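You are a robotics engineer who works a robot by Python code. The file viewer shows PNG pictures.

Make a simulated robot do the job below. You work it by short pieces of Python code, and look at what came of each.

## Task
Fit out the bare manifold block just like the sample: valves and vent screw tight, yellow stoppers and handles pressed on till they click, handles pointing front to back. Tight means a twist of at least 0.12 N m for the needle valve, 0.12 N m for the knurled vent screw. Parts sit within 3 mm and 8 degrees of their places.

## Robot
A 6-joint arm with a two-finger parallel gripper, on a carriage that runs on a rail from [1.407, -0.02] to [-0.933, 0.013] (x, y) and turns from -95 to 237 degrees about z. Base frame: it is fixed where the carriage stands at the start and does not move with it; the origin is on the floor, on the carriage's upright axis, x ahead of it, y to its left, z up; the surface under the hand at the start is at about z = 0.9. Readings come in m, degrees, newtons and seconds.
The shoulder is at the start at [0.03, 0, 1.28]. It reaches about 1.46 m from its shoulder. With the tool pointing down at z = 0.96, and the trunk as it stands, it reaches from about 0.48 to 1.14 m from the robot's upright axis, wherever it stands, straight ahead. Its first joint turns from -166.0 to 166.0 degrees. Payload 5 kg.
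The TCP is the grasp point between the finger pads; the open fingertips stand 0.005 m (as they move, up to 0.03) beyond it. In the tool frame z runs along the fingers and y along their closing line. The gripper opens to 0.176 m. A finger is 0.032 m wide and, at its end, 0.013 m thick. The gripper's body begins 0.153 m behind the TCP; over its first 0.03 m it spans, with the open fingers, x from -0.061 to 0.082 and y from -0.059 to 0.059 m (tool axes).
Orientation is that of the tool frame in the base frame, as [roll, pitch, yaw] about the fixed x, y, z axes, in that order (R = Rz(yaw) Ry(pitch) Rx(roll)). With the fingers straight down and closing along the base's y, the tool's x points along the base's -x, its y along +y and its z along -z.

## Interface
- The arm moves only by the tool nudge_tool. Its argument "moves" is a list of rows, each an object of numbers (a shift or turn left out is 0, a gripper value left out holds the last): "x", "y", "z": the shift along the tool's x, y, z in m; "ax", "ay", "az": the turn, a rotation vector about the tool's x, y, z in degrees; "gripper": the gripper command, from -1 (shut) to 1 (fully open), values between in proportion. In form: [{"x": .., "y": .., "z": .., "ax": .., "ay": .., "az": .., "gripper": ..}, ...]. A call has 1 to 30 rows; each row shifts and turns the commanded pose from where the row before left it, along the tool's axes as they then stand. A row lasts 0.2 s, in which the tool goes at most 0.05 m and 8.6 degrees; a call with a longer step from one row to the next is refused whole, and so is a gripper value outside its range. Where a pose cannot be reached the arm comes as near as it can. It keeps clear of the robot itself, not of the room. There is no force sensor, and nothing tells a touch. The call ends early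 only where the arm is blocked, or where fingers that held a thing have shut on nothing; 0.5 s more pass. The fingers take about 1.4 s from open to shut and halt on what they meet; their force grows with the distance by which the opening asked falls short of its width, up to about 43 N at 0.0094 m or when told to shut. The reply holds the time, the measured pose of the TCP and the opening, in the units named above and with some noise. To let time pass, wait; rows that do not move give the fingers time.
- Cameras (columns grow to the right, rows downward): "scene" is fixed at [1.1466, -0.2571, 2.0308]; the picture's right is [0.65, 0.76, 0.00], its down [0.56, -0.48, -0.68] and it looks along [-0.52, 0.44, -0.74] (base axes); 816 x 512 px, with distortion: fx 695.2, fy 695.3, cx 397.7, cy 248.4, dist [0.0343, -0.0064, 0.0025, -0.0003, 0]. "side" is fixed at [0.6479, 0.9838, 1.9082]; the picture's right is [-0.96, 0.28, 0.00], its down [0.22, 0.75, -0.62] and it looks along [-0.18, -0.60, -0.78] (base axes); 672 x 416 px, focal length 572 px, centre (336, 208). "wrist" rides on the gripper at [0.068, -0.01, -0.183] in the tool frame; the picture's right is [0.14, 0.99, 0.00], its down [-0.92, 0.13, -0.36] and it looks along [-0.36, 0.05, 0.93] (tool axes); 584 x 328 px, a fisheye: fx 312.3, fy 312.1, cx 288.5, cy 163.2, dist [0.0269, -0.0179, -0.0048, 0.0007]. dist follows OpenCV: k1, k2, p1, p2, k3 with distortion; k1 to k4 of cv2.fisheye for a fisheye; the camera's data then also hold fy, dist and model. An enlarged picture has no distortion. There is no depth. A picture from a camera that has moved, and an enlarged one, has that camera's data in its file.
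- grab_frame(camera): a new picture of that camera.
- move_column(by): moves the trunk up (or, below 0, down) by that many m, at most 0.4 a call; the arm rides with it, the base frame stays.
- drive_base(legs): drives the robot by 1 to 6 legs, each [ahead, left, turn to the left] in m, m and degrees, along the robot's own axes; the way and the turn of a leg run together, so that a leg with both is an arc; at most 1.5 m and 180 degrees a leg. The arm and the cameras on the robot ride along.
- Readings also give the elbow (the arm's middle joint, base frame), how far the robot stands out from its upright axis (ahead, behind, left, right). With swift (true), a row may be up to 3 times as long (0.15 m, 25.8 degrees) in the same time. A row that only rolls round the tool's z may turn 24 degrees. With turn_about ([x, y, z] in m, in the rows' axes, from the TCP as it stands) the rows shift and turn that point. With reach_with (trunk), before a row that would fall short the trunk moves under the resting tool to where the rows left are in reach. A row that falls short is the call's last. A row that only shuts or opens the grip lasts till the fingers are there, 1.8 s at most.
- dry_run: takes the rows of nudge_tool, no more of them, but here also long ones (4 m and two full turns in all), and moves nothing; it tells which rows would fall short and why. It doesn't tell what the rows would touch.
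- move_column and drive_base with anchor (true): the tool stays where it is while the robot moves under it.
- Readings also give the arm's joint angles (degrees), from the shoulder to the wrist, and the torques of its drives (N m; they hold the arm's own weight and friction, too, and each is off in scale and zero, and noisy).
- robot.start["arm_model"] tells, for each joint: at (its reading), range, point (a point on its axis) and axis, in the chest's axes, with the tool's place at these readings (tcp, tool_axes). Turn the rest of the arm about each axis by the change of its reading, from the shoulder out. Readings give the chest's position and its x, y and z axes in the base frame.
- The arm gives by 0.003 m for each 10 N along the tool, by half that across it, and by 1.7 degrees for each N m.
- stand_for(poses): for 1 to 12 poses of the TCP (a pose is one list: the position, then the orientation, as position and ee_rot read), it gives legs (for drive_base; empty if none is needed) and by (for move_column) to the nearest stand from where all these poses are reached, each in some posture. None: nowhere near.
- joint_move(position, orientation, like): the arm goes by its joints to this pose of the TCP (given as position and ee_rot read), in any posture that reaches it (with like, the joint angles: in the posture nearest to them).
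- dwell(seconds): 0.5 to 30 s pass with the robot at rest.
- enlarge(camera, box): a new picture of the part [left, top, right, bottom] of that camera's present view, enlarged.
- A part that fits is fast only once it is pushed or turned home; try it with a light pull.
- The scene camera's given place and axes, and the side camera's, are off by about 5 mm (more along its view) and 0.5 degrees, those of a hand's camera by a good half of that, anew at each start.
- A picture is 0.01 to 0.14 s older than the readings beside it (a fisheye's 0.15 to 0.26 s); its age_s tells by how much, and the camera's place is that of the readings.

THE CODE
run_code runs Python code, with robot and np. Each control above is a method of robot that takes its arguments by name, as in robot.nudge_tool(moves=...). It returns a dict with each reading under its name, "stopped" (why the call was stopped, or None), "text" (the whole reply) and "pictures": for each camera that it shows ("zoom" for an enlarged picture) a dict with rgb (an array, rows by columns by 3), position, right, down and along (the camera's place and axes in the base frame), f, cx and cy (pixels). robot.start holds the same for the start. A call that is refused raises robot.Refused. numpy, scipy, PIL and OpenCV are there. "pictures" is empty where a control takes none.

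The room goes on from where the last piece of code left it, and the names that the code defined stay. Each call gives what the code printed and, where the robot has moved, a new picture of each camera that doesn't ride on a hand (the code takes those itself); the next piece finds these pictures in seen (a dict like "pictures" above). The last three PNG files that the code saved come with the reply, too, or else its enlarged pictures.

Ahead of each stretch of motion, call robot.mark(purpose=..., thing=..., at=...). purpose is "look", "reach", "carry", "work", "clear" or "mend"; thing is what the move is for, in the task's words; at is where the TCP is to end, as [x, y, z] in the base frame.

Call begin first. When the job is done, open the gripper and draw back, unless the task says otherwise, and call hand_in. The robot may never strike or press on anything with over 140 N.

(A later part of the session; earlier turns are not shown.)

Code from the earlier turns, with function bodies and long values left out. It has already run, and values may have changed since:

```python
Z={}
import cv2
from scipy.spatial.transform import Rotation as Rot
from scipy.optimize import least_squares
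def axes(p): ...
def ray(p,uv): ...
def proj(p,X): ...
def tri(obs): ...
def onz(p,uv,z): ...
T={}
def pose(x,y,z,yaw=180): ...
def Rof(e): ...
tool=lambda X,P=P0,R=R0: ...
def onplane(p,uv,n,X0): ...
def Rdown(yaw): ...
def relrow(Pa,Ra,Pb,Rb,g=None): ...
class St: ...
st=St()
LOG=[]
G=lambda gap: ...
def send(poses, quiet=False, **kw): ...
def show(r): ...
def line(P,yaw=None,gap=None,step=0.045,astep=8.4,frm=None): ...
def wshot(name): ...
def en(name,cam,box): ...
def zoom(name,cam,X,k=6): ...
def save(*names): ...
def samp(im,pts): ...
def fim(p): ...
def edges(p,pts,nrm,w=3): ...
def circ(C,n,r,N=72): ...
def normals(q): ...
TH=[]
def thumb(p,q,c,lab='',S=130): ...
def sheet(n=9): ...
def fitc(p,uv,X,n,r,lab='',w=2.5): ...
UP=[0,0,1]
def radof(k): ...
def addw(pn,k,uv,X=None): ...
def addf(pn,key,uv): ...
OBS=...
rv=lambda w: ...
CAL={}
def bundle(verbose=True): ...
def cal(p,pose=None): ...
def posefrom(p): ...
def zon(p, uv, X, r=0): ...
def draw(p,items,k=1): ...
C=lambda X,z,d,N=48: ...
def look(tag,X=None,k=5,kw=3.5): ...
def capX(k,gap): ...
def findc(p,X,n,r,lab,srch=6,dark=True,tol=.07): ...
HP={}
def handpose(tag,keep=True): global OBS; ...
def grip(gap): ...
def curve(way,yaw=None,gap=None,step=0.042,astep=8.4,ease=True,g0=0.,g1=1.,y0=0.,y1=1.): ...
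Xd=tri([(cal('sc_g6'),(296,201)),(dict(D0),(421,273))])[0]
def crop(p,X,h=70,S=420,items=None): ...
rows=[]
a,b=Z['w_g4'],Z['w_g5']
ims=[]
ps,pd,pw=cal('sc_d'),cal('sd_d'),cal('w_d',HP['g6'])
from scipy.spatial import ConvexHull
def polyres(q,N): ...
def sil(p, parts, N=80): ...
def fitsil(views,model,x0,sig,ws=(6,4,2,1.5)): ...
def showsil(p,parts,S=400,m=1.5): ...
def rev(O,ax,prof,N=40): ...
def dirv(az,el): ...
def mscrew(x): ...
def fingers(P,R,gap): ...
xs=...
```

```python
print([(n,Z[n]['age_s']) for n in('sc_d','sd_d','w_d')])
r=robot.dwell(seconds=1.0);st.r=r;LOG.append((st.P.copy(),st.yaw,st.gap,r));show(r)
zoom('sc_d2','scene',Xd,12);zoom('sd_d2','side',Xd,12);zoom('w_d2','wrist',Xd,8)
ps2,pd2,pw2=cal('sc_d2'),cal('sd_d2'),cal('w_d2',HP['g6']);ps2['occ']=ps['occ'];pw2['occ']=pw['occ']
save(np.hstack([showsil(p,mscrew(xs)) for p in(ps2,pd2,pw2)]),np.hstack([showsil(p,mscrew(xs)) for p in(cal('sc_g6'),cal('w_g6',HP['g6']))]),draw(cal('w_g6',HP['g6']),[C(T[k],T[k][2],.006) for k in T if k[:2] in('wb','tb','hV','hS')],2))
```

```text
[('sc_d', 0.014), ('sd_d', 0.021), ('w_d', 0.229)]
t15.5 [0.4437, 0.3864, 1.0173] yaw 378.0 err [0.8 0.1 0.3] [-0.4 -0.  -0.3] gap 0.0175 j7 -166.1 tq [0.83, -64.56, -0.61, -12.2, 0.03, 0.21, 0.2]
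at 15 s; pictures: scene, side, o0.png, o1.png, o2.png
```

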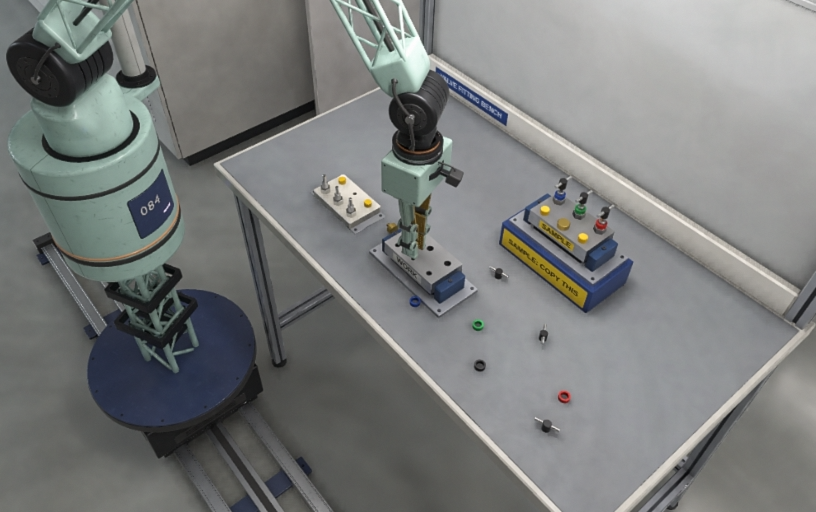

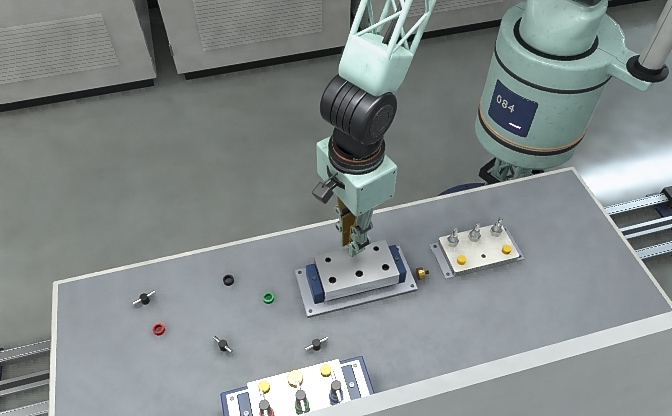

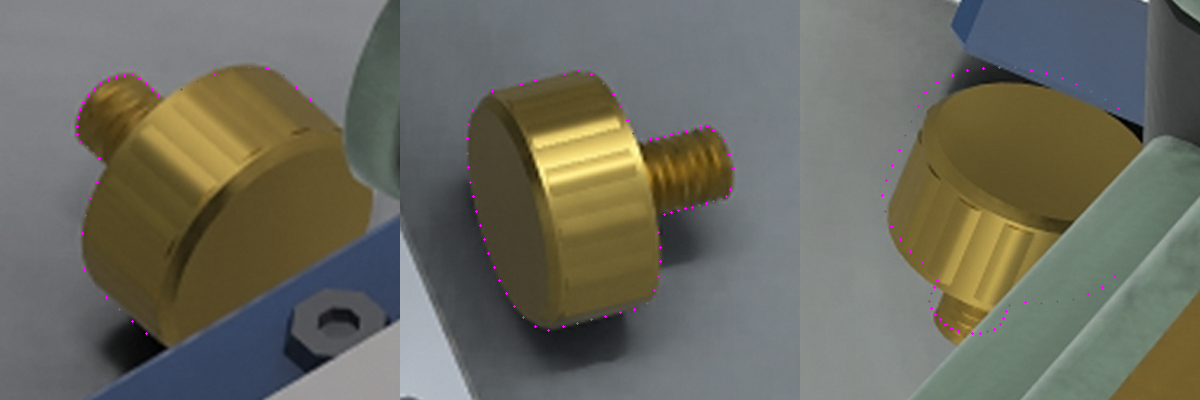

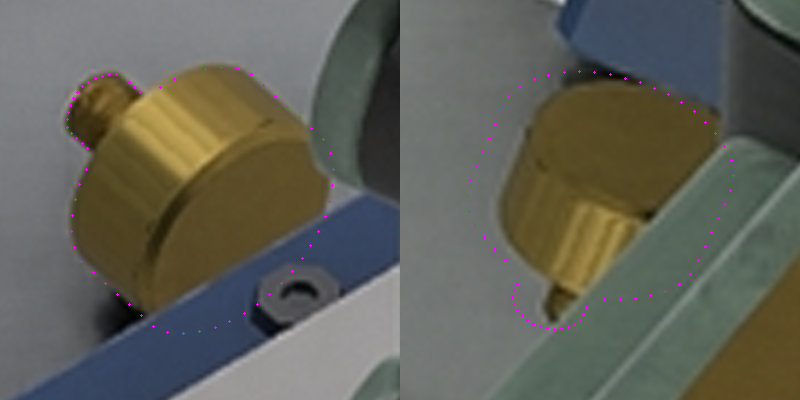

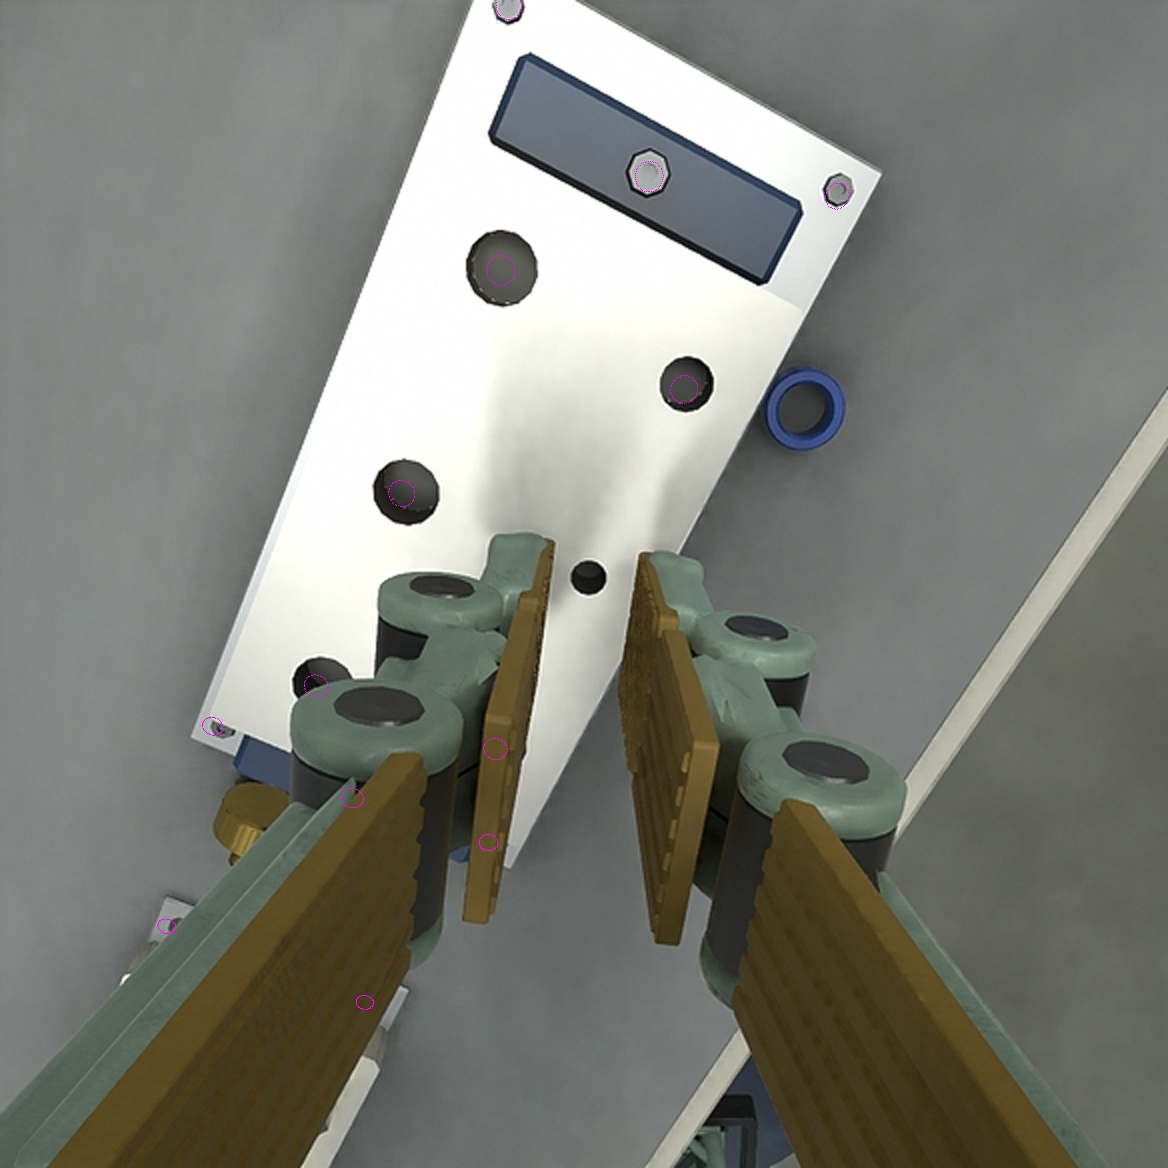

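```python
look('g7',kw=2.0);P,R=handpose('g7')
for k in('wb1','wb2','wb3','wb5','tb2'): print(k,proj(cal('w_g7',(P,R)),T[k]))
TH.clear()
save(cv2.resize(Z['w_g7']['rgb'],None,fx=2,fy=2,interpolation=cv2.INTER_CUBIC),cv2.resize(Z['w_g4']['rgb'],None,fx=2,fy=2,interpolation=cv2.INTER_CUBIC))
```

```text
mean pose err [ 0.7 -1.2 -0.1] [-0.43  0.01 -0.22]
g7 n 12 4 4 chi2 16.7 true P [0.4437 0.3863 1.0174] vs reading [0.1 1.1 0.5] vs cmd [ 0.8 -0.1  0.4] tilt [-0.42 -0.01 -0.21] tip [0.4437 0.386  0.988 ]
wb1 [419.4341  98.3173]
wb2 [255.1734   3.8581]
wb3 [325.6536  88.5326]
wb5 [108.6848 364.4397]
tb2 [ 85.95   464.9852]
at 15 s; pictures: o2.png, o0.png, o1.png
```

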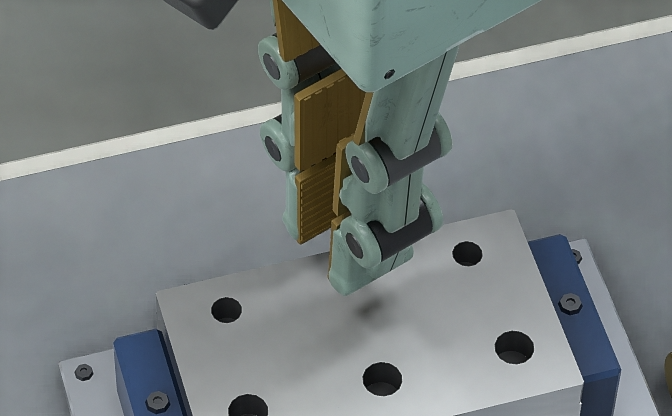

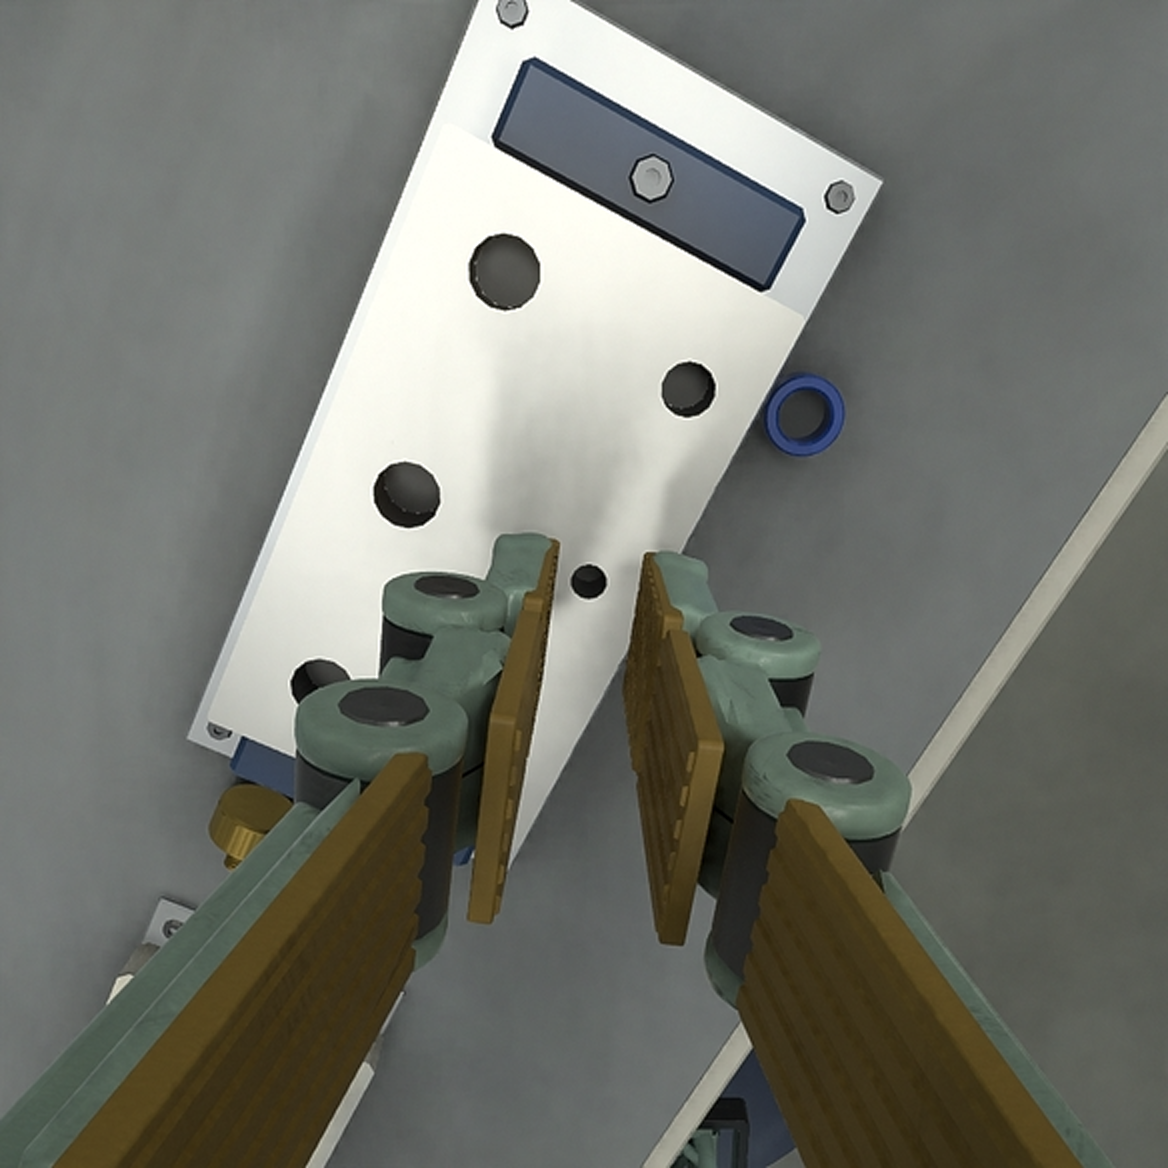

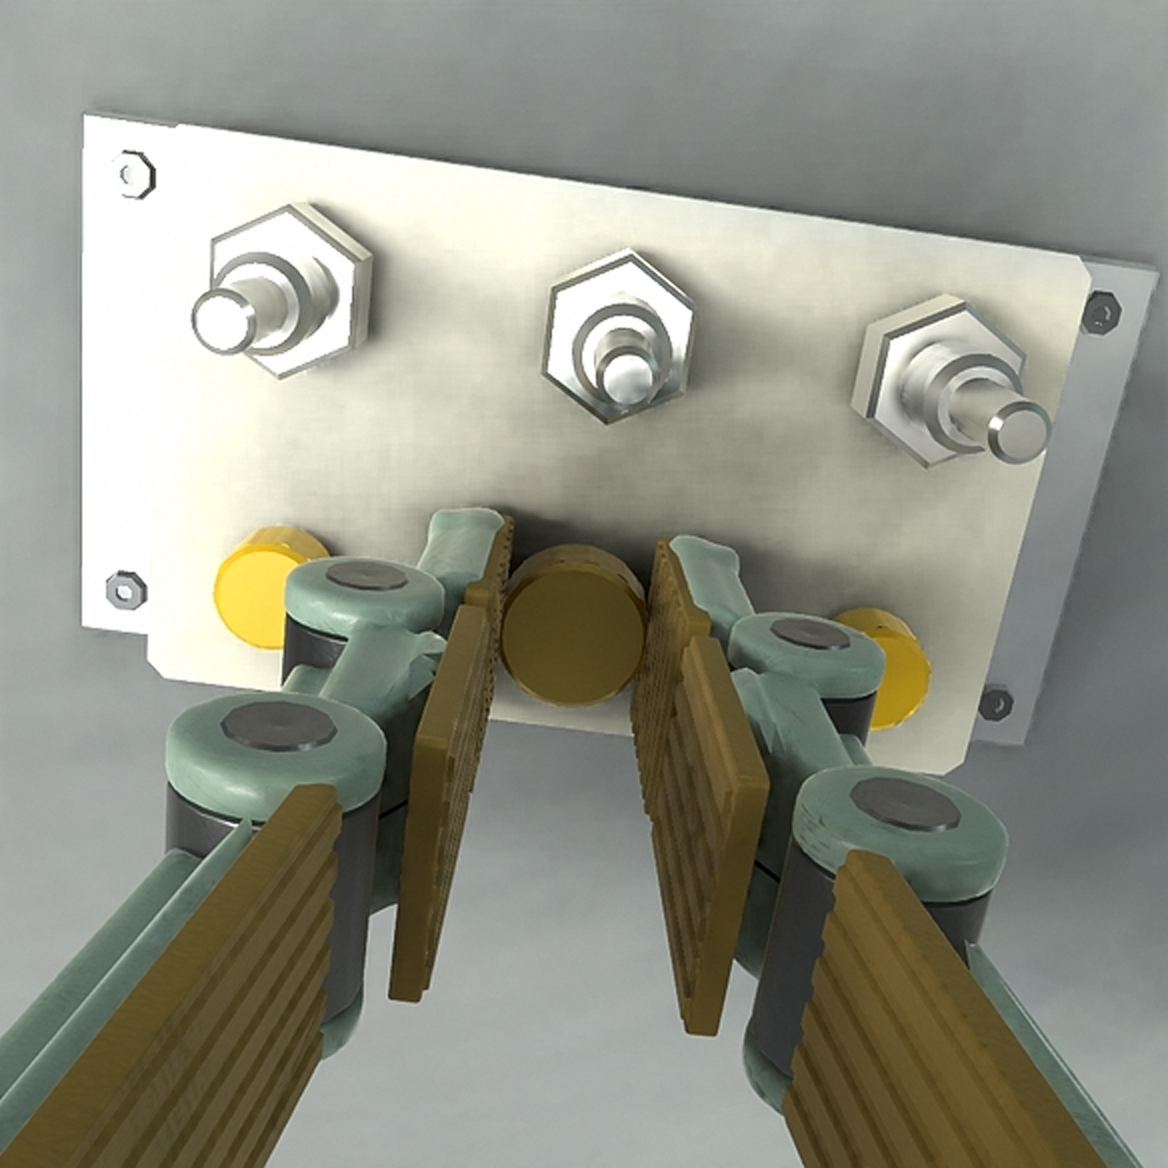

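```python
stale=('w1_tray','w2_tray','w2_blk','w_g3','w_g5','w_g6')
OBS=[o for o in OBS if o[0] not in stale]
def add2(pn,k,uv,s=0.7): OBS.append((pn,k,(np.array(uv,float))/2-.5,s))
for k,uv in {'wb1':(840.5,197),'wb2':(512,11),'wb3':(652,178.5),'wb5':(218,730),(1,1,-1):(384,705),(2,1,-1):(446,586),(1,1,1):(831,761),(2,1,1):(761,627)}.items(): add2('w_g7',k,uv)
for k,uv in {'tb1':(131,175),'tb2':(123,591),'tb3':(1103,314),'tb4':(998,705),'Xtop':(573,634),(1,1,-1):(278,723),(2,1,-1):(367,574),(1,1,1):(906,803),(2,1,1):(812,632)}.items(): add2('w_g4',k,uv)
add2('w_g4',(3,1,-1),(516,517),2);add2('w_g4',(3,1,1),(659,537),2);add2('w_g7',(3,1,-1),(559,540),2);add2('w_g7',(3,1,1),(644,551),2)
OBS+= [('sd_g5','tb4',np.array([488.5,313]),1.2),('sd_tray6','tb3',np.array([532,114.]),2.5)]
Told=dict(T);PXO=0.5
bundle()
```

```text
chi2 115.56488078965475 dof 297
scene [ 0.1 -3.   1.3  0.8  4.1 -3.9] [1.1 1.2 1.5 0.7 0.8 0.6]
side [ 6.2  1.6  3.1 -2.1 -0.2 -0.6] [1.  1.1 1.1 1.  1.  0.6]
wrist [ 4.   0.5 -0.6 -2.3  3.1  1.4] [0.2 0.2 0.6 1.3 1.1 0.6]
finger [ 0.017   0.0193  0.018  -0.0891 -0.0391  0.0943  0.0426  0.0159  0.005 ] tip [np.float64(0.0293), np.float64(0.0298), np.float64(0.03), np.float64(0.0302), np.float64(0.0305), np.float64(0.0306)]
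stop 0 [-0.01 -0.55  0.07  0.83  0.08 -0.82 -0.13]
stop 1 [-0.7  -0.26  0.54 -0.39 -0.02 -0.17  0.17]
stop 2 [ 0.27 -1.1  -0.64  0.67 -0.54 -0.2   0.31]
stop 3 [-0.37 -0.05  0.25 -0.94 -0.01 -0.41  0.34]
stop 4 [ 0.8  -0.35 -0.23 -1.19  1.12  0.5  -0.38]
stop 5 [ 0.56 -0.03  1.78  0.01  0.82  0.32 -0.46]
stop 6 [-0.09 -0.78 -0.3   1.45  0.5  -0.22  0.09]
stop 7 [-0.19 -0.76 -0.35  1.09  0.63  1.13  0.15]
H1 [0.557  0.5283 0.9166] [0.51 0.51 0.85]
H2 [0.7255 0.4801 0.9166] [0.59 0.58 0.85]
H3 [0.8592 0.3378 0.9166] [0.66 0.6  0.85]
S1top [0.1234 0.4423 0.9282] [0.45 0.37 0.75]
S2top [0.2238 0.44   0.9282] [0.4  0.35 0.75]
V1top [0.1224 0.3937 0.9675] [0.26 0.23 0.66]
V2top [0.1725 0.3929 0.9675] [0.23 0.23 0.66]
V3top [0.2226 0.3922 0.9675] [0.23 0.23 0.66]
Xtop [0.1736 0.4406 0.9286] [0.28 0.28 0.77]
black [0.6916 0.3388 0.9063] [0.6  0.58 0.86]
green [0.6222 0.4028 0.9063] [0.58 0.57 0.86]
hS1 [0.3927 0.3865 0.9594] [0.26 0.25 0.66]
hS2 [0.4927 0.3849 0.9594] [0.28 0.25 0.66]
hV1 [0.3894 0.4336 0.9594] [0.25 0.24 0.66]
hV2 [0.4434 0.4328 0.9594] [0.26 0.23 0.66]
hV3 [0.4975 0.4319 0.9594] [0.28 0.24 0.66]
hX [0.4427 0.3857 0.9594] [0.26 0.24 0.66]
red [0.8393 0.4099 0.9063] [0.65 0.6  0.86]
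sH1 [0.5633 0.6809 1.0894] [0.46 0.49 0.83]
sH2 [0.6173 0.68   1.0894] [0.47 0.51 0.83]
sH3 [0.6713 0.6789 1.0894] [0.48 0.52 0.83]
sS1 [0.5667 0.6337 1.0399] [0.47 0.49 0.98]
sS2 [0.6664 0.6319 1.0399] [0.49 0.51 0.99]
sX [0.6165 0.633  1.0404] [0.48 0.5  0.99]
tb1 [0.2539 0.3797 0.9017] [0.28 0.28 0.69]
tb2 [0.2551 0.4517 0.9017] [0.28 0.28 0.69]
tb3 [0.0902 0.3819 0.9017] [0.37 0.34 0.7 ]
tb4 [0.091  0.4544 0.9017] [0.37 0.35 0.7 ]
wb1 [0.5484 0.3651 0.9088] [0.39 0.37 0.76]
wb2 [0.5496 0.4572 0.9088] [0.38 0.35 0.76]
wb3 [0.5284 0.4114 0.9497] [0.35 0.33 0.77]
wb4 [0.3365 0.3685 0.9088] [0.7  0.62 0.77]
wb5 [0.3376 0.4607 0.9088] [0.45 0.4  0.76]
wb6 [0.3578 0.4144 0.9497] [0.43 0.41 0.77]
big sd_h1 (3, -1, 1) [-1.9 -2. ]
at 15 s; pictures: none, as the robot has not moved
```

```python
T.update(CAL['X'])
_cal=cal
def cal(p,pose=None):
    q=_cal(p,pose);q['cx']=q['cx']-PXO;q['cy']=q['cy']-PXO;return q
HP['g7']=CAL['S'][7][:2]
ps2,pd2,pw2=cal('sc_d2'),cal('sd_d2'),cal('w_d2',HP['g7']);ps2['occ']=ps['occ'];pw2['occ']=pw['occ']
xs=fitsil([ps2,pd2,pw2],mscrew,xs,[.003,.003,.003,10,5,.0005,.001,.001,.002],ws=(8,4,2,2));print(xs*[1000,1000,1000,1,1,1000,1000,1000,1000])
print('plate edge',onz(pd2,(321,371),.9062),onz(pd2,(165,0),.9062))
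AM=robot.start['arm_model']
def fk(q,pts=False):
    R=np.eye(3);t=np.zeros(3);J=[]
    for i in range(7):
        if i==2: continue
        a=np.array(AM['axis'][i]);a=a/np.linalg.norm(a);p=np.array(AM['point'][i]);Ri=rv(a*np.radians(q[i]-AM['at'][i]))
        J.append(R@p+t);t=R@(p-Ri@p)+t;R=R@Ri
    Cc=np.array(st.r['chest position']);A=np.array(st.r['chest axes']).T
    if pts: return np.array(J)@A.T+Cc
    return Cc+A@(R@np.array(AM['tcp'])+t),A@R@np.array(AM['tool_axes']).T
def ik(P,R,q0):
    def f(q):
        p,r=fk(q);return np.r_[(p-P)*3,Rot.from_matrix(r@R.T).as_rotvec(),q[2]]
    return least_squares(f,np.array(q0,float)).x
print(fk(st.r['joint angles'])[0])
def Rtilt(yaw,t): return Rdown(yaw)@rv([0,np.radians(t),0])   # t>0 leans the fingers toward the tool's +x
print(Rtilt(179,6)[:,2],Rtilt(269,-84))
q=st.r['joint angles']
for P,R in [([.3095,.44,1.0],Rdown(270)),([.3095,.44,.93],Rdown(179)),([.31,.44,1.03],Rtilt(179,6))]+[([.31+.133*u,.44-.075*u,1.03],Rtilt(179+90*u,6-90*u)) for u in np.linspace(.125,1,8)]+[([.4427,.364,.975],Rtilt(269,-84))]+[([.4427,.37,1.0],Rtilt(269,-84*u)) for u in(.75,.5,.25,0)]:
    q=ik(np.array(P),R,q);print(np.round(q),fk(q,True)[4])
save(np.hstack([showsil(p,mscrew(xs)) for p in(ps2,pd2,pw2)]))
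```

```text
[318.4636 439.9047 910.0092 179.3069  -0.1649  12.7731  12.3735   3.9459  11.7951]
plate edge [0.329  0.4681 0.9062] [0.3277 0.3901 0.9062]
[0.442  0.3851 1.0165]
[-0.1045  0.0018 -0.9945] [[-0.0018 -0.9998  0.0174]
 [-0.1045  0.0175  0.9944]
 [-0.9945  0.     -0.1045]]
[-15.  39.   0. 121.   0.  20. -49.] [0.3095 0.44   1.333 ]
[-15.  45.  -0. 121.   0.  14.  42.] [0.3095 0.44   1.263 ]
[-13.  38.  -0. 117.   8.  30.  33.] [0.3448 0.4394 1.3612]
[-15.  35.   0. 123.  -9.  17.  39.] [0.2966 0.4252 1.3616]
[-15.  34.  -0. 130. -94.   5. 113.] [0.2552 0.3866 1.3493]
[ -12.   35.   -0.  138. -174.   21.  178.] [0.2294 0.328  1.3247]
[  -5.   39.    0.  143. -193.   41.  179.] [0.2257 0.2569 1.2888]
[   4.   44.   -0.  145. -210.   58.  174.] [0.2472 0.1828 1.2429]
[  14.   50.    0.  141. -230.   69.  170.] [0.293  0.1154 1.1889]
[  21.   57.   -0.  132. -250.   76.  171.] [0.3589 0.0636 1.1287]
[  24.   63.    0.  121. -267.   84.  176.] [0.4372 0.0339 1.0648]
[  24.   68.   -0.  118. -267.   84.  174.] [0.4369 0.0329 1.0098]
[  20.   55.   -0.  123. -265.   63.  182.] [0.4375 0.0733 1.1512]
[  14.   46.   -0.  123. -269.   41.  196.] [0.4388 0.1472 1.2475]
[   5.   41.   -0.  119. -299.   22.  234.] [0.4406 0.2507 1.3109]
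[  -4.   42.    0.  112. -360.   26.  301.] [0.4427 0.37   1.333 ]
at 15 s; pictures: o0.png
```

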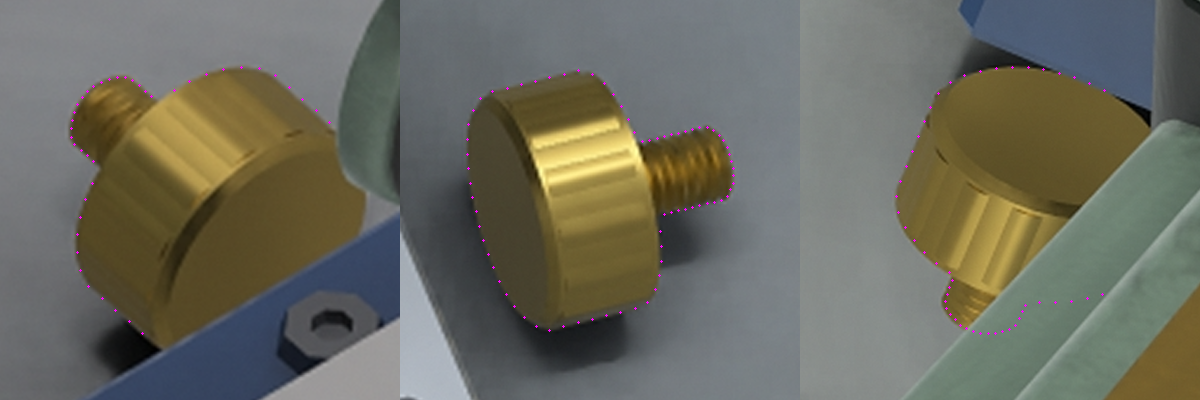

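```python
def hold(n=1,frm=None):
    P,y,g=frm if frm is not None else (st.P,st.yaw,st.gap);return [(np.array(P),y,g)]*n
robot.mark(purpose='mend',thing='knurled vent screw',at=[0.3098,0.440,0.9315])
pth=curve([[0.335,0.432,1.012],[0.3098,0.440,0.985],[0.3098,0.440,0.9312]],yaw=359.3,gap=0.042,g1=.6,y1=.6)
send(pth+hold(2,pth[-1]))
look('g8',kw=2.4);P,R=handpose('g8');TH.clear()
O=xs[:3]+dirv(xs[3],xs[4])*.0062;print('head in tool',(O-P)@R)
```

```text
t17.2 [0.3073, 0.4408, 0.9301] yaw 359.3 err [-2.5  0.8 -1.1] [-0.2  0.  -0.1] gap 0.0418 j7 -137.4 tq [0.16, -61.65, 0.62, -9.0, -0.32, 0.15, 0.27]
mean pose err [-1.6 -0.4 -1.4] [-0.17 -0.05 -0.02]
g8 n 8 4 4 chi2 2.6 true P [0.3085 0.4399 0.9297] vs reading [ 0.3  0.3 -0.1] vs cmd [-1.3 -0.1 -1.5] tilt [-0.15 -0.05 -0.01] tip [0.3085 0.4398 0.8991]
head in tool [ 0.0038 -0.0002  0.0197]
at 17 s; pictures: scene, side, o0.png, o1.png, o2.png
```

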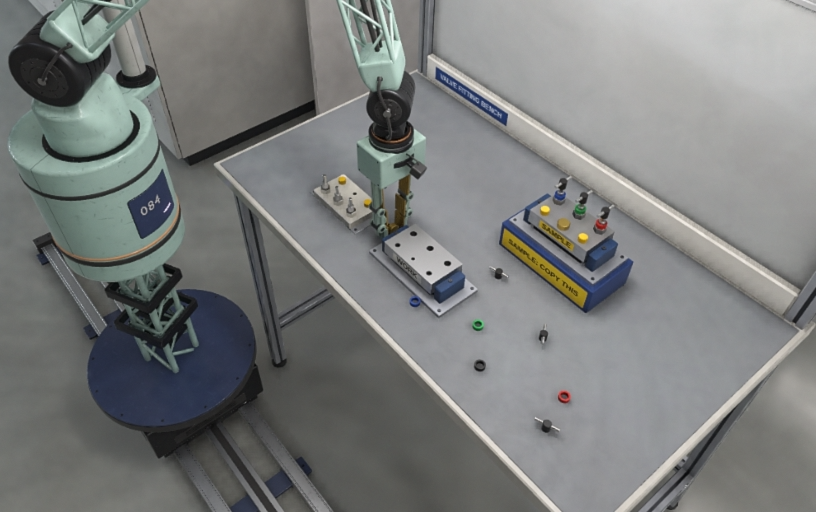

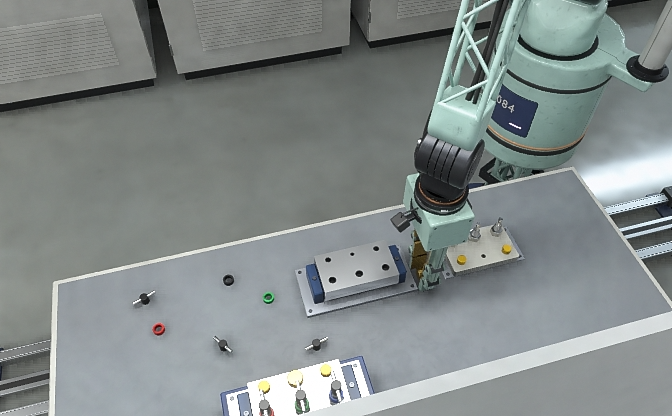

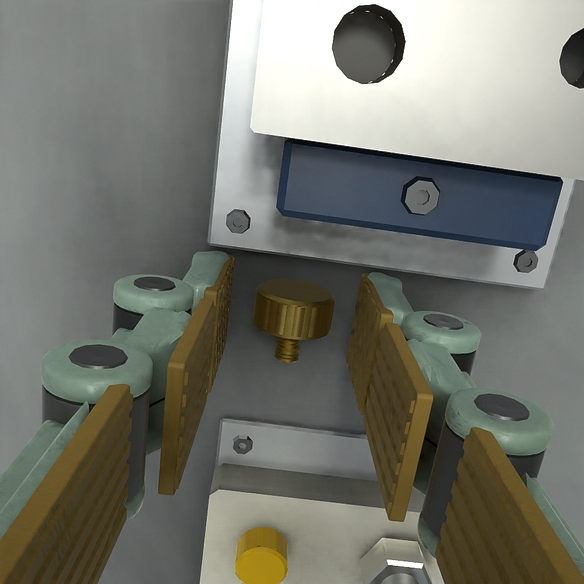

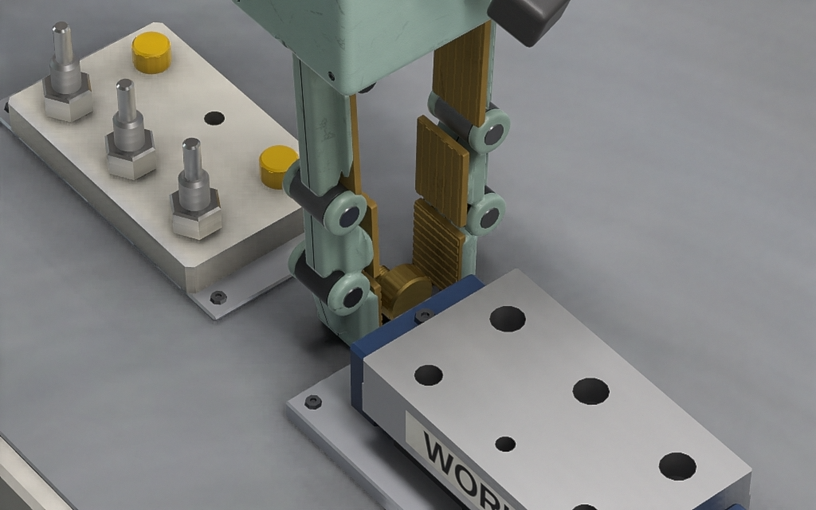

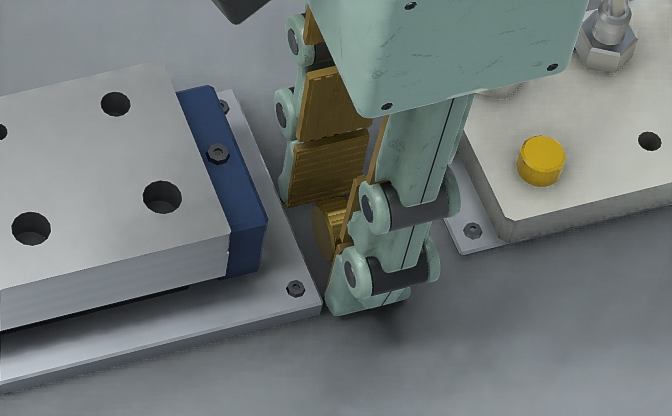

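```python
Pa=st.P.copy();y=st.yaw
robot.mark(purpose='mend',thing='knurled vent screw',at=[0.3085,0.440,0.930])
send([(Pa,y,0.020),(Pa+[-.0065,0,0.0003],y,0.020),(Pa+[-.013,0,0.0003],y,0.020),(Pa+[-.013,0,0.0003],y,0.020),(Pa+[-.013,0,0.0003],y,0.033),(Pa+[-.008,0,.001],y,0.033),(Pa+[-.0015,0,.001],y,0.033)]+hold(2,(Pa+[-.0015,0,.001],y,0.033)))
look('g9',kw=3);P,R=handpose('g9');TH.clear()
def views(tag,pose=None):
    pose=pose or HP[tag];V=[cal(n+'_'+tag,pose) for n in('w','sc','sd')]
    for v in V: v['occ']=fingers(*pose,Z['w_'+tag]['gap'])
    return V
def nearocc(V,X):
    for v in V:
        o=v['position'];h=np.array(X)-o
        v['occ']=[c for c in v['occ'] if np.linalg.norm(c[np.argmin(np.linalg.norm(c-X,axis=1))]-o)<np.linalg.norm(h)+.002]
    return V
V=views('g9');V[0]['occ']=[]
x9=fitsil(V[:1],mscrew,xs+[-.013,0,0,0,0,0,0,0,0],[.003,.003,.0001,10,.2,1e-4,1e-4,1e-4,1e-4],ws=(10,6,3,2));print(x9*[1000,1000,1000,1,1,1000,1000,1000,1000])
O=x9[:3]+dirv(x9[3],x9[4])*.0062;print('head in tool',(O-P)@R)
save('w_g9',np.hstack([showsil(dict(p,occ=[]),mscrew(x9)) for p in V]))
```

```text
t20.0 [0.3077, 0.4402, 0.9319] yaw 359.3 err [-0.6  0.2 -0.3] [-0.  -0.4 -0.1] gap 0.0335 j7 -137.1 tq [-0.03, -62.53, -0.46, -8.18, -0.11, 0.2, 0.06]
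mean pose err [-0.6 -0.7 -0.8] [-0.08 -0.32 -0.05]
g9 n 8 4 4 chi2 3.6 true P [0.3076 0.4389 0.9319] vs reading [-0.  -0.4  0.5] vs cmd [-0.7 -1.1 -0.3] tilt [-0.07 -0.3  -0.05] tip [0.3078 0.4388 0.9015]
[306.3791 439.2769 910.0108 179.1907  -0.1304  12.8117  12.3584   3.9206  11.8119]
head in tool [-0.0076 -0.0004  0.0218]
at 20 s; pictures: scene, side, o2.png, o0.png, o1.png
```

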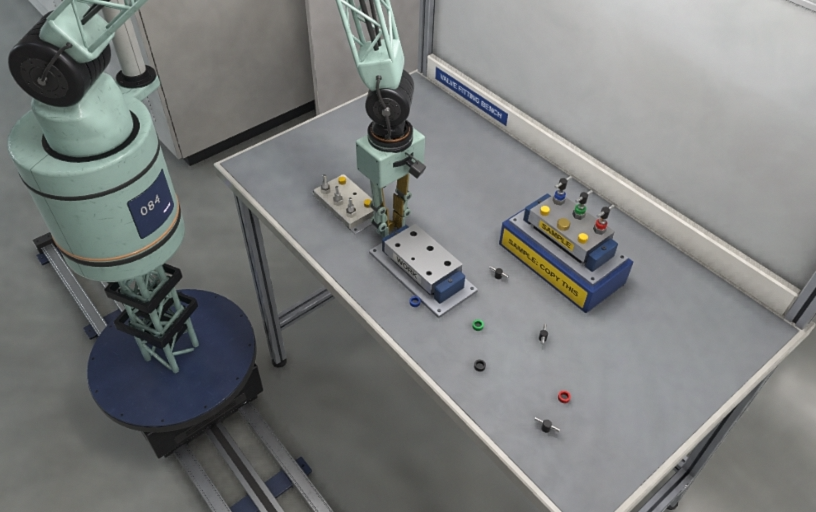

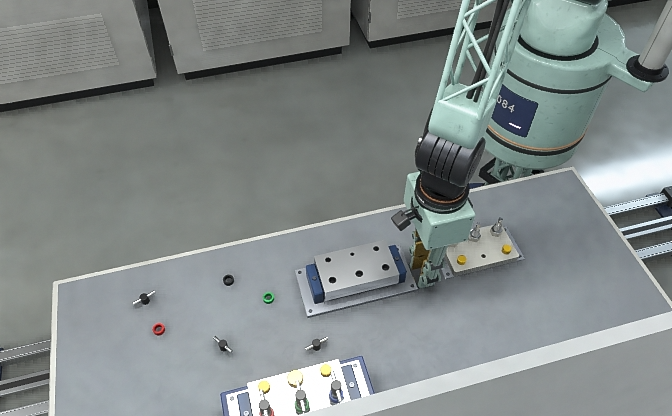

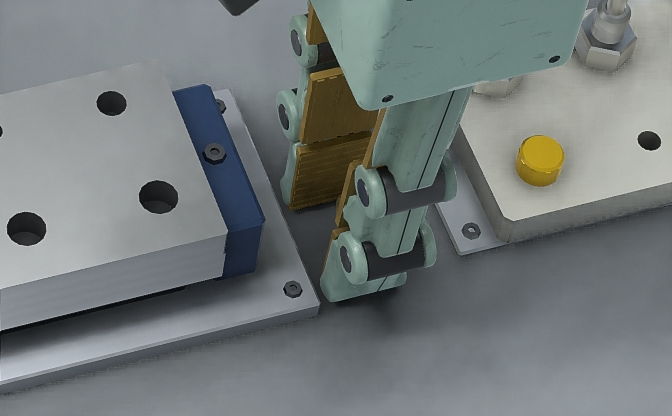

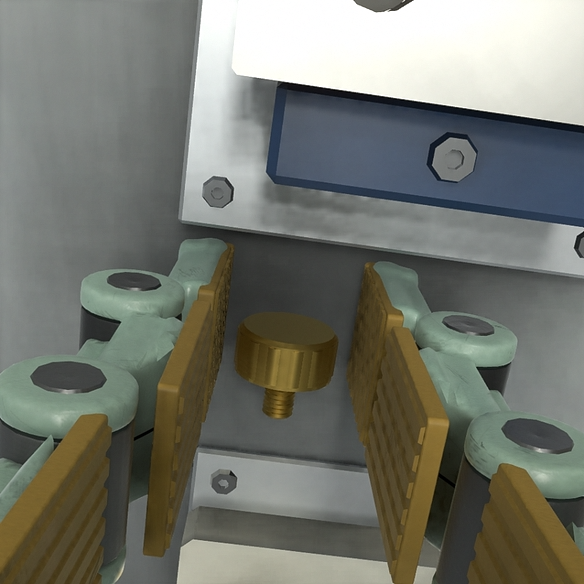

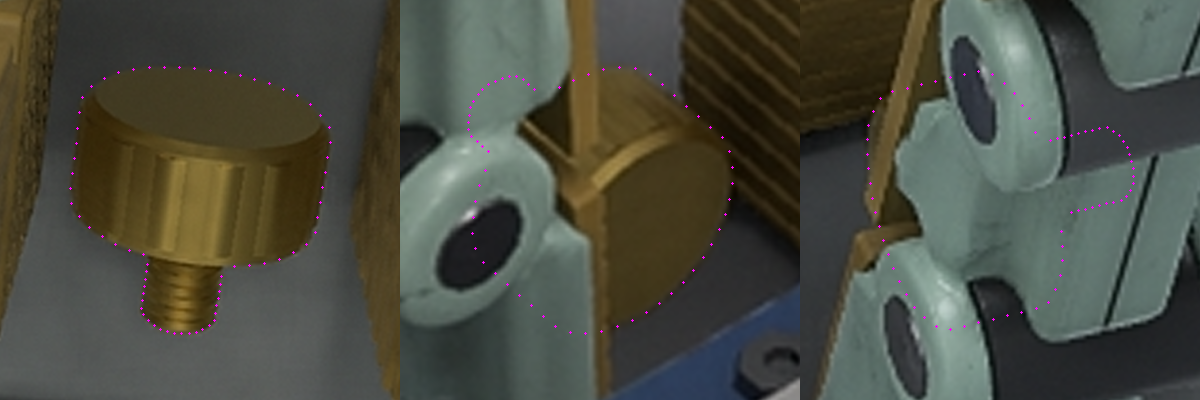

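```python
def rowsR(poses,P=None,R=None):
    P=st.P if P is None else P;R=st.R if R is None else R;rows=[]
    for Pn,Rn,gap in poses:
        row=relrow(P,R,Pn,Rn,G(gap));rows.append({k:v for k,v in row.items() if k=='gripper' or abs(v)>1e-7});P,R=np.array(Pn,float),Rn
    return rows
def sendR(poses):
    for i0 in range(0,len(poses),30):
        ch=poses[i0:i0+30];r=robot.nudge_tool(moves=rowsR(ch));st.P,st.R,st.gap=np.array(ch[-1][0],float),ch[-1][1],ch[-1][2];st.r=r
        LOG.append((st.P.copy(),None,st.gap,{k:v for k,v in r.items() if k!='pictures'}));show(r)
        if r['stopped']: print(r['text']);raise RuntimeError('stopped')
def resample(PP,RR,step=.04,astep=8.3):
    PP=np.array(PP);RR=Rot.from_matrix(np.array(RR));from scipy.spatial.transform import Slerp
    d=np.maximum(np.linalg.norm(np.diff(PP,axis=0),axis=1)/step,np.degrees((RR[:-1].inv()*RR[1:]).magnitude())/astep)+1e-9;s=np.r_[0,np.cumsum(d)];n=int(np.ceil(s[-1]));t=np.linspace(0,s[-1],n+1)[1:];t[-1]=s[-1]
    return list(zip(np.c_[[np.interp(t,s,PP[:,i]) for i in range(3)]].T,Slerp(s,RR)(t).as_matrix()))
h=T['hX'];RL=Rtilt(90,90)
Pa=st.P+[0,0,-.001];Pup=np.array([Pa[0],Pa[1],1.02]);Pb=np.array([h[0],h[1]-.021,1.02])
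qa=ik(Pup,st.R,st.r['joint angles']);qb=ik(Pb,RL,[24,68,0,118,93,84,-6]);print(qa,qb)
us=np.linspace(0,1,41);RR=[fk(qa+(qb-qa)*u)[1] for u in us];RR[0]=st.R;RR[-1]=RL
PP=[Pup+(Pb-Pup)*u+[0,0,.015*np.sin(np.pi*u)] for u in us]
turn=resample(PP,RR);print(len(turn));q=qa
for P,R in turn[::3]:
    q=ik(P,R,q);print(np.round(q),fk(q,True)[4],R[:,2])
print(robot.dry_run(moves=rowsR([(Pup,st.R,0)]+[(P,R,0) for P,R in turn[1::2]]+[(Pb,RL,0),(Pb+[0,0,-.045],RL,0)]))['text'])
```

```text
[ -15.4449   37.0048   -0.      120.9154    0.0009   22.0855 -138.077 ] [ 24.1979  67.0159  -0.     117.9041  91.5716  90.1383  -4.9084]
31
[ -14.   38.   -0.  119.    3.   27. -134.] [0.3289 0.4433 1.3539] [-0.0499 -0.0167 -0.9986]
[ -11.   40.   -0.  112.    9.   39. -119.] [0.3935 0.4427 1.351 ] [-0.2079 -0.0353 -0.9775]
[  -7.   43.   -0.  106.   15.   50. -104.] [0.4582 0.4257 1.3391] [-0.3655 -0.0045 -0.9308]
[ -3.  47.   0. 101.  21.  59. -89.] [0.5171 0.3923 1.3184] [-0.5057  0.0751 -0.8595]
[  2.  50.   0.  98.  28.  67. -74.] [0.565  0.3445 1.2891] [-0.6121  0.1978 -0.7657]
[  6.  53.  -0.  97.  36.  72. -59.] [0.5968 0.2855 1.2525] [-0.6695  0.3536 -0.6532]
[ 11.  56.  -0.  98.  44.  76. -45.] [0.6086 0.2203 1.2099] [-0.6663  0.5277 -0.5269]
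[ 16.  58.   0. 101.  54.  79. -32.] [0.5982 0.1551 1.1632] [-0.5952  0.7014 -0.3923]
[ 19.  61.   0. 105.  65.  81. -21.] [0.5653 0.0969 1.1145] [-0.4551  0.853  -0.2554]
[ 23.  63.   0. 111.  78.  84. -12.] [0.5118 0.0534 1.0659] [-0.2519  0.9599 -0.1227]
[ 24.  67.   0. 118.  92.  90.  -5.] [0.4427 0.0317 1.02  ] [ 0.  1. -0.]
every row is in reach
at 20 s; pictures: scene, side
```

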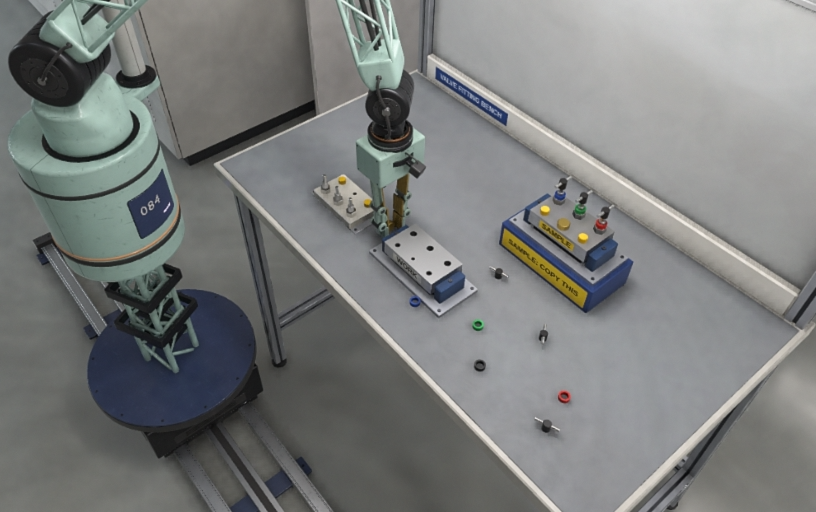

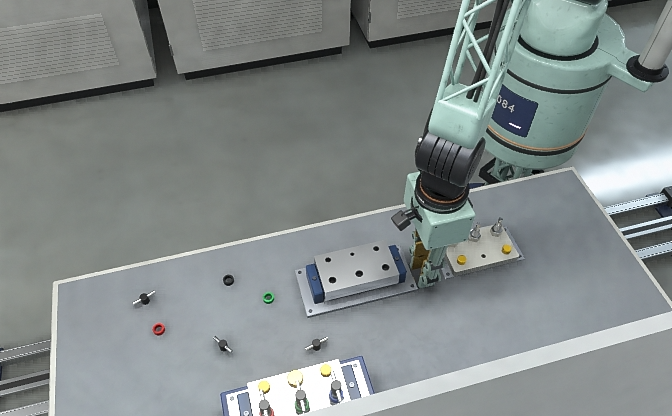

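```python
robot.mark(purpose='mend',thing='knurled vent screw',at=[float(h[0]),float(h[1]-.021),0.977])
y=st.yaw
send([(Pa,y,0.033),(Pa,y,0.0),(Pa+[0,0,.015],y,0.),(Pa+[0,0,.05],y,0.),(Pup,y,0.)])
assert st.r['finger_gap']>0.022
Ph=Pb+[0,0,-.028]
sendR([(P,R,0.) for P,R in turn]+[(Pb+[0,0,-.016],RL,0.),(Ph,RL,0.),(Ph,RL,0.),(Ph,RL,0.)])
def look(tag,X=None,k=5,kw=3.5):
    X=st.P+st.R@[0,0,0.03] if X is None else np.array(X);Y=st.P+st.R@[0,0,-0.005]
    zoom('w_'+tag,'wrist',X,kw);zoom('sc_'+tag,'scene',Y,k);zoom('sd_'+tag,'side',Y,k)
    save('w_'+tag,'sc_'+tag,'sd_'+tag)
look('g10',kw=2.5);P,R=handpose('g10');TH.clear()
```

```text
t21.9 [0.3077, 0.4395, 1.0186] yaw 359.3 err [-0.6 -0.5 -1.4] [-0.  -0.4 -0. ] gap 0.0246 j7 -137.4 tq [-0.07, -60.94, -0.33, -9.92, -0.15, -0.12, 0.03]
t28.3 [0.4348, 0.3676, 1.0218] yaw 359.3 err [-2.9  0.1  0. ] [-0.3 -0.2  0. ] gap 0.0246 j7 -7.8 tq [0.57, -70.45, -0.38, -2.62, 0.04, 3.45, -0.04]
t29.3 [0.4437, 0.3646, 0.9926] yaw 359.3 err [ 1.  -0.1  0.6] [-0.1 -0.2 -0.1] gap 0.0246 j7 -6.3 tq [0.81, -68.27, -0.01, -0.56, -0.45, 3.86, 0.18]
g10 n 5 0 4 chi2 31.8 true P [0.444  0.3625 0.9924] vs reading [ 0.1 -1.2  0.6] vs cmd [ 1.3 -2.2  0.4] tilt [-0.08 -0.26 -0.14] tip [0.4441 0.3925 0.9924]
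at 29 s; pictures: scene, side, o0.png, o1.png, o2.png
```

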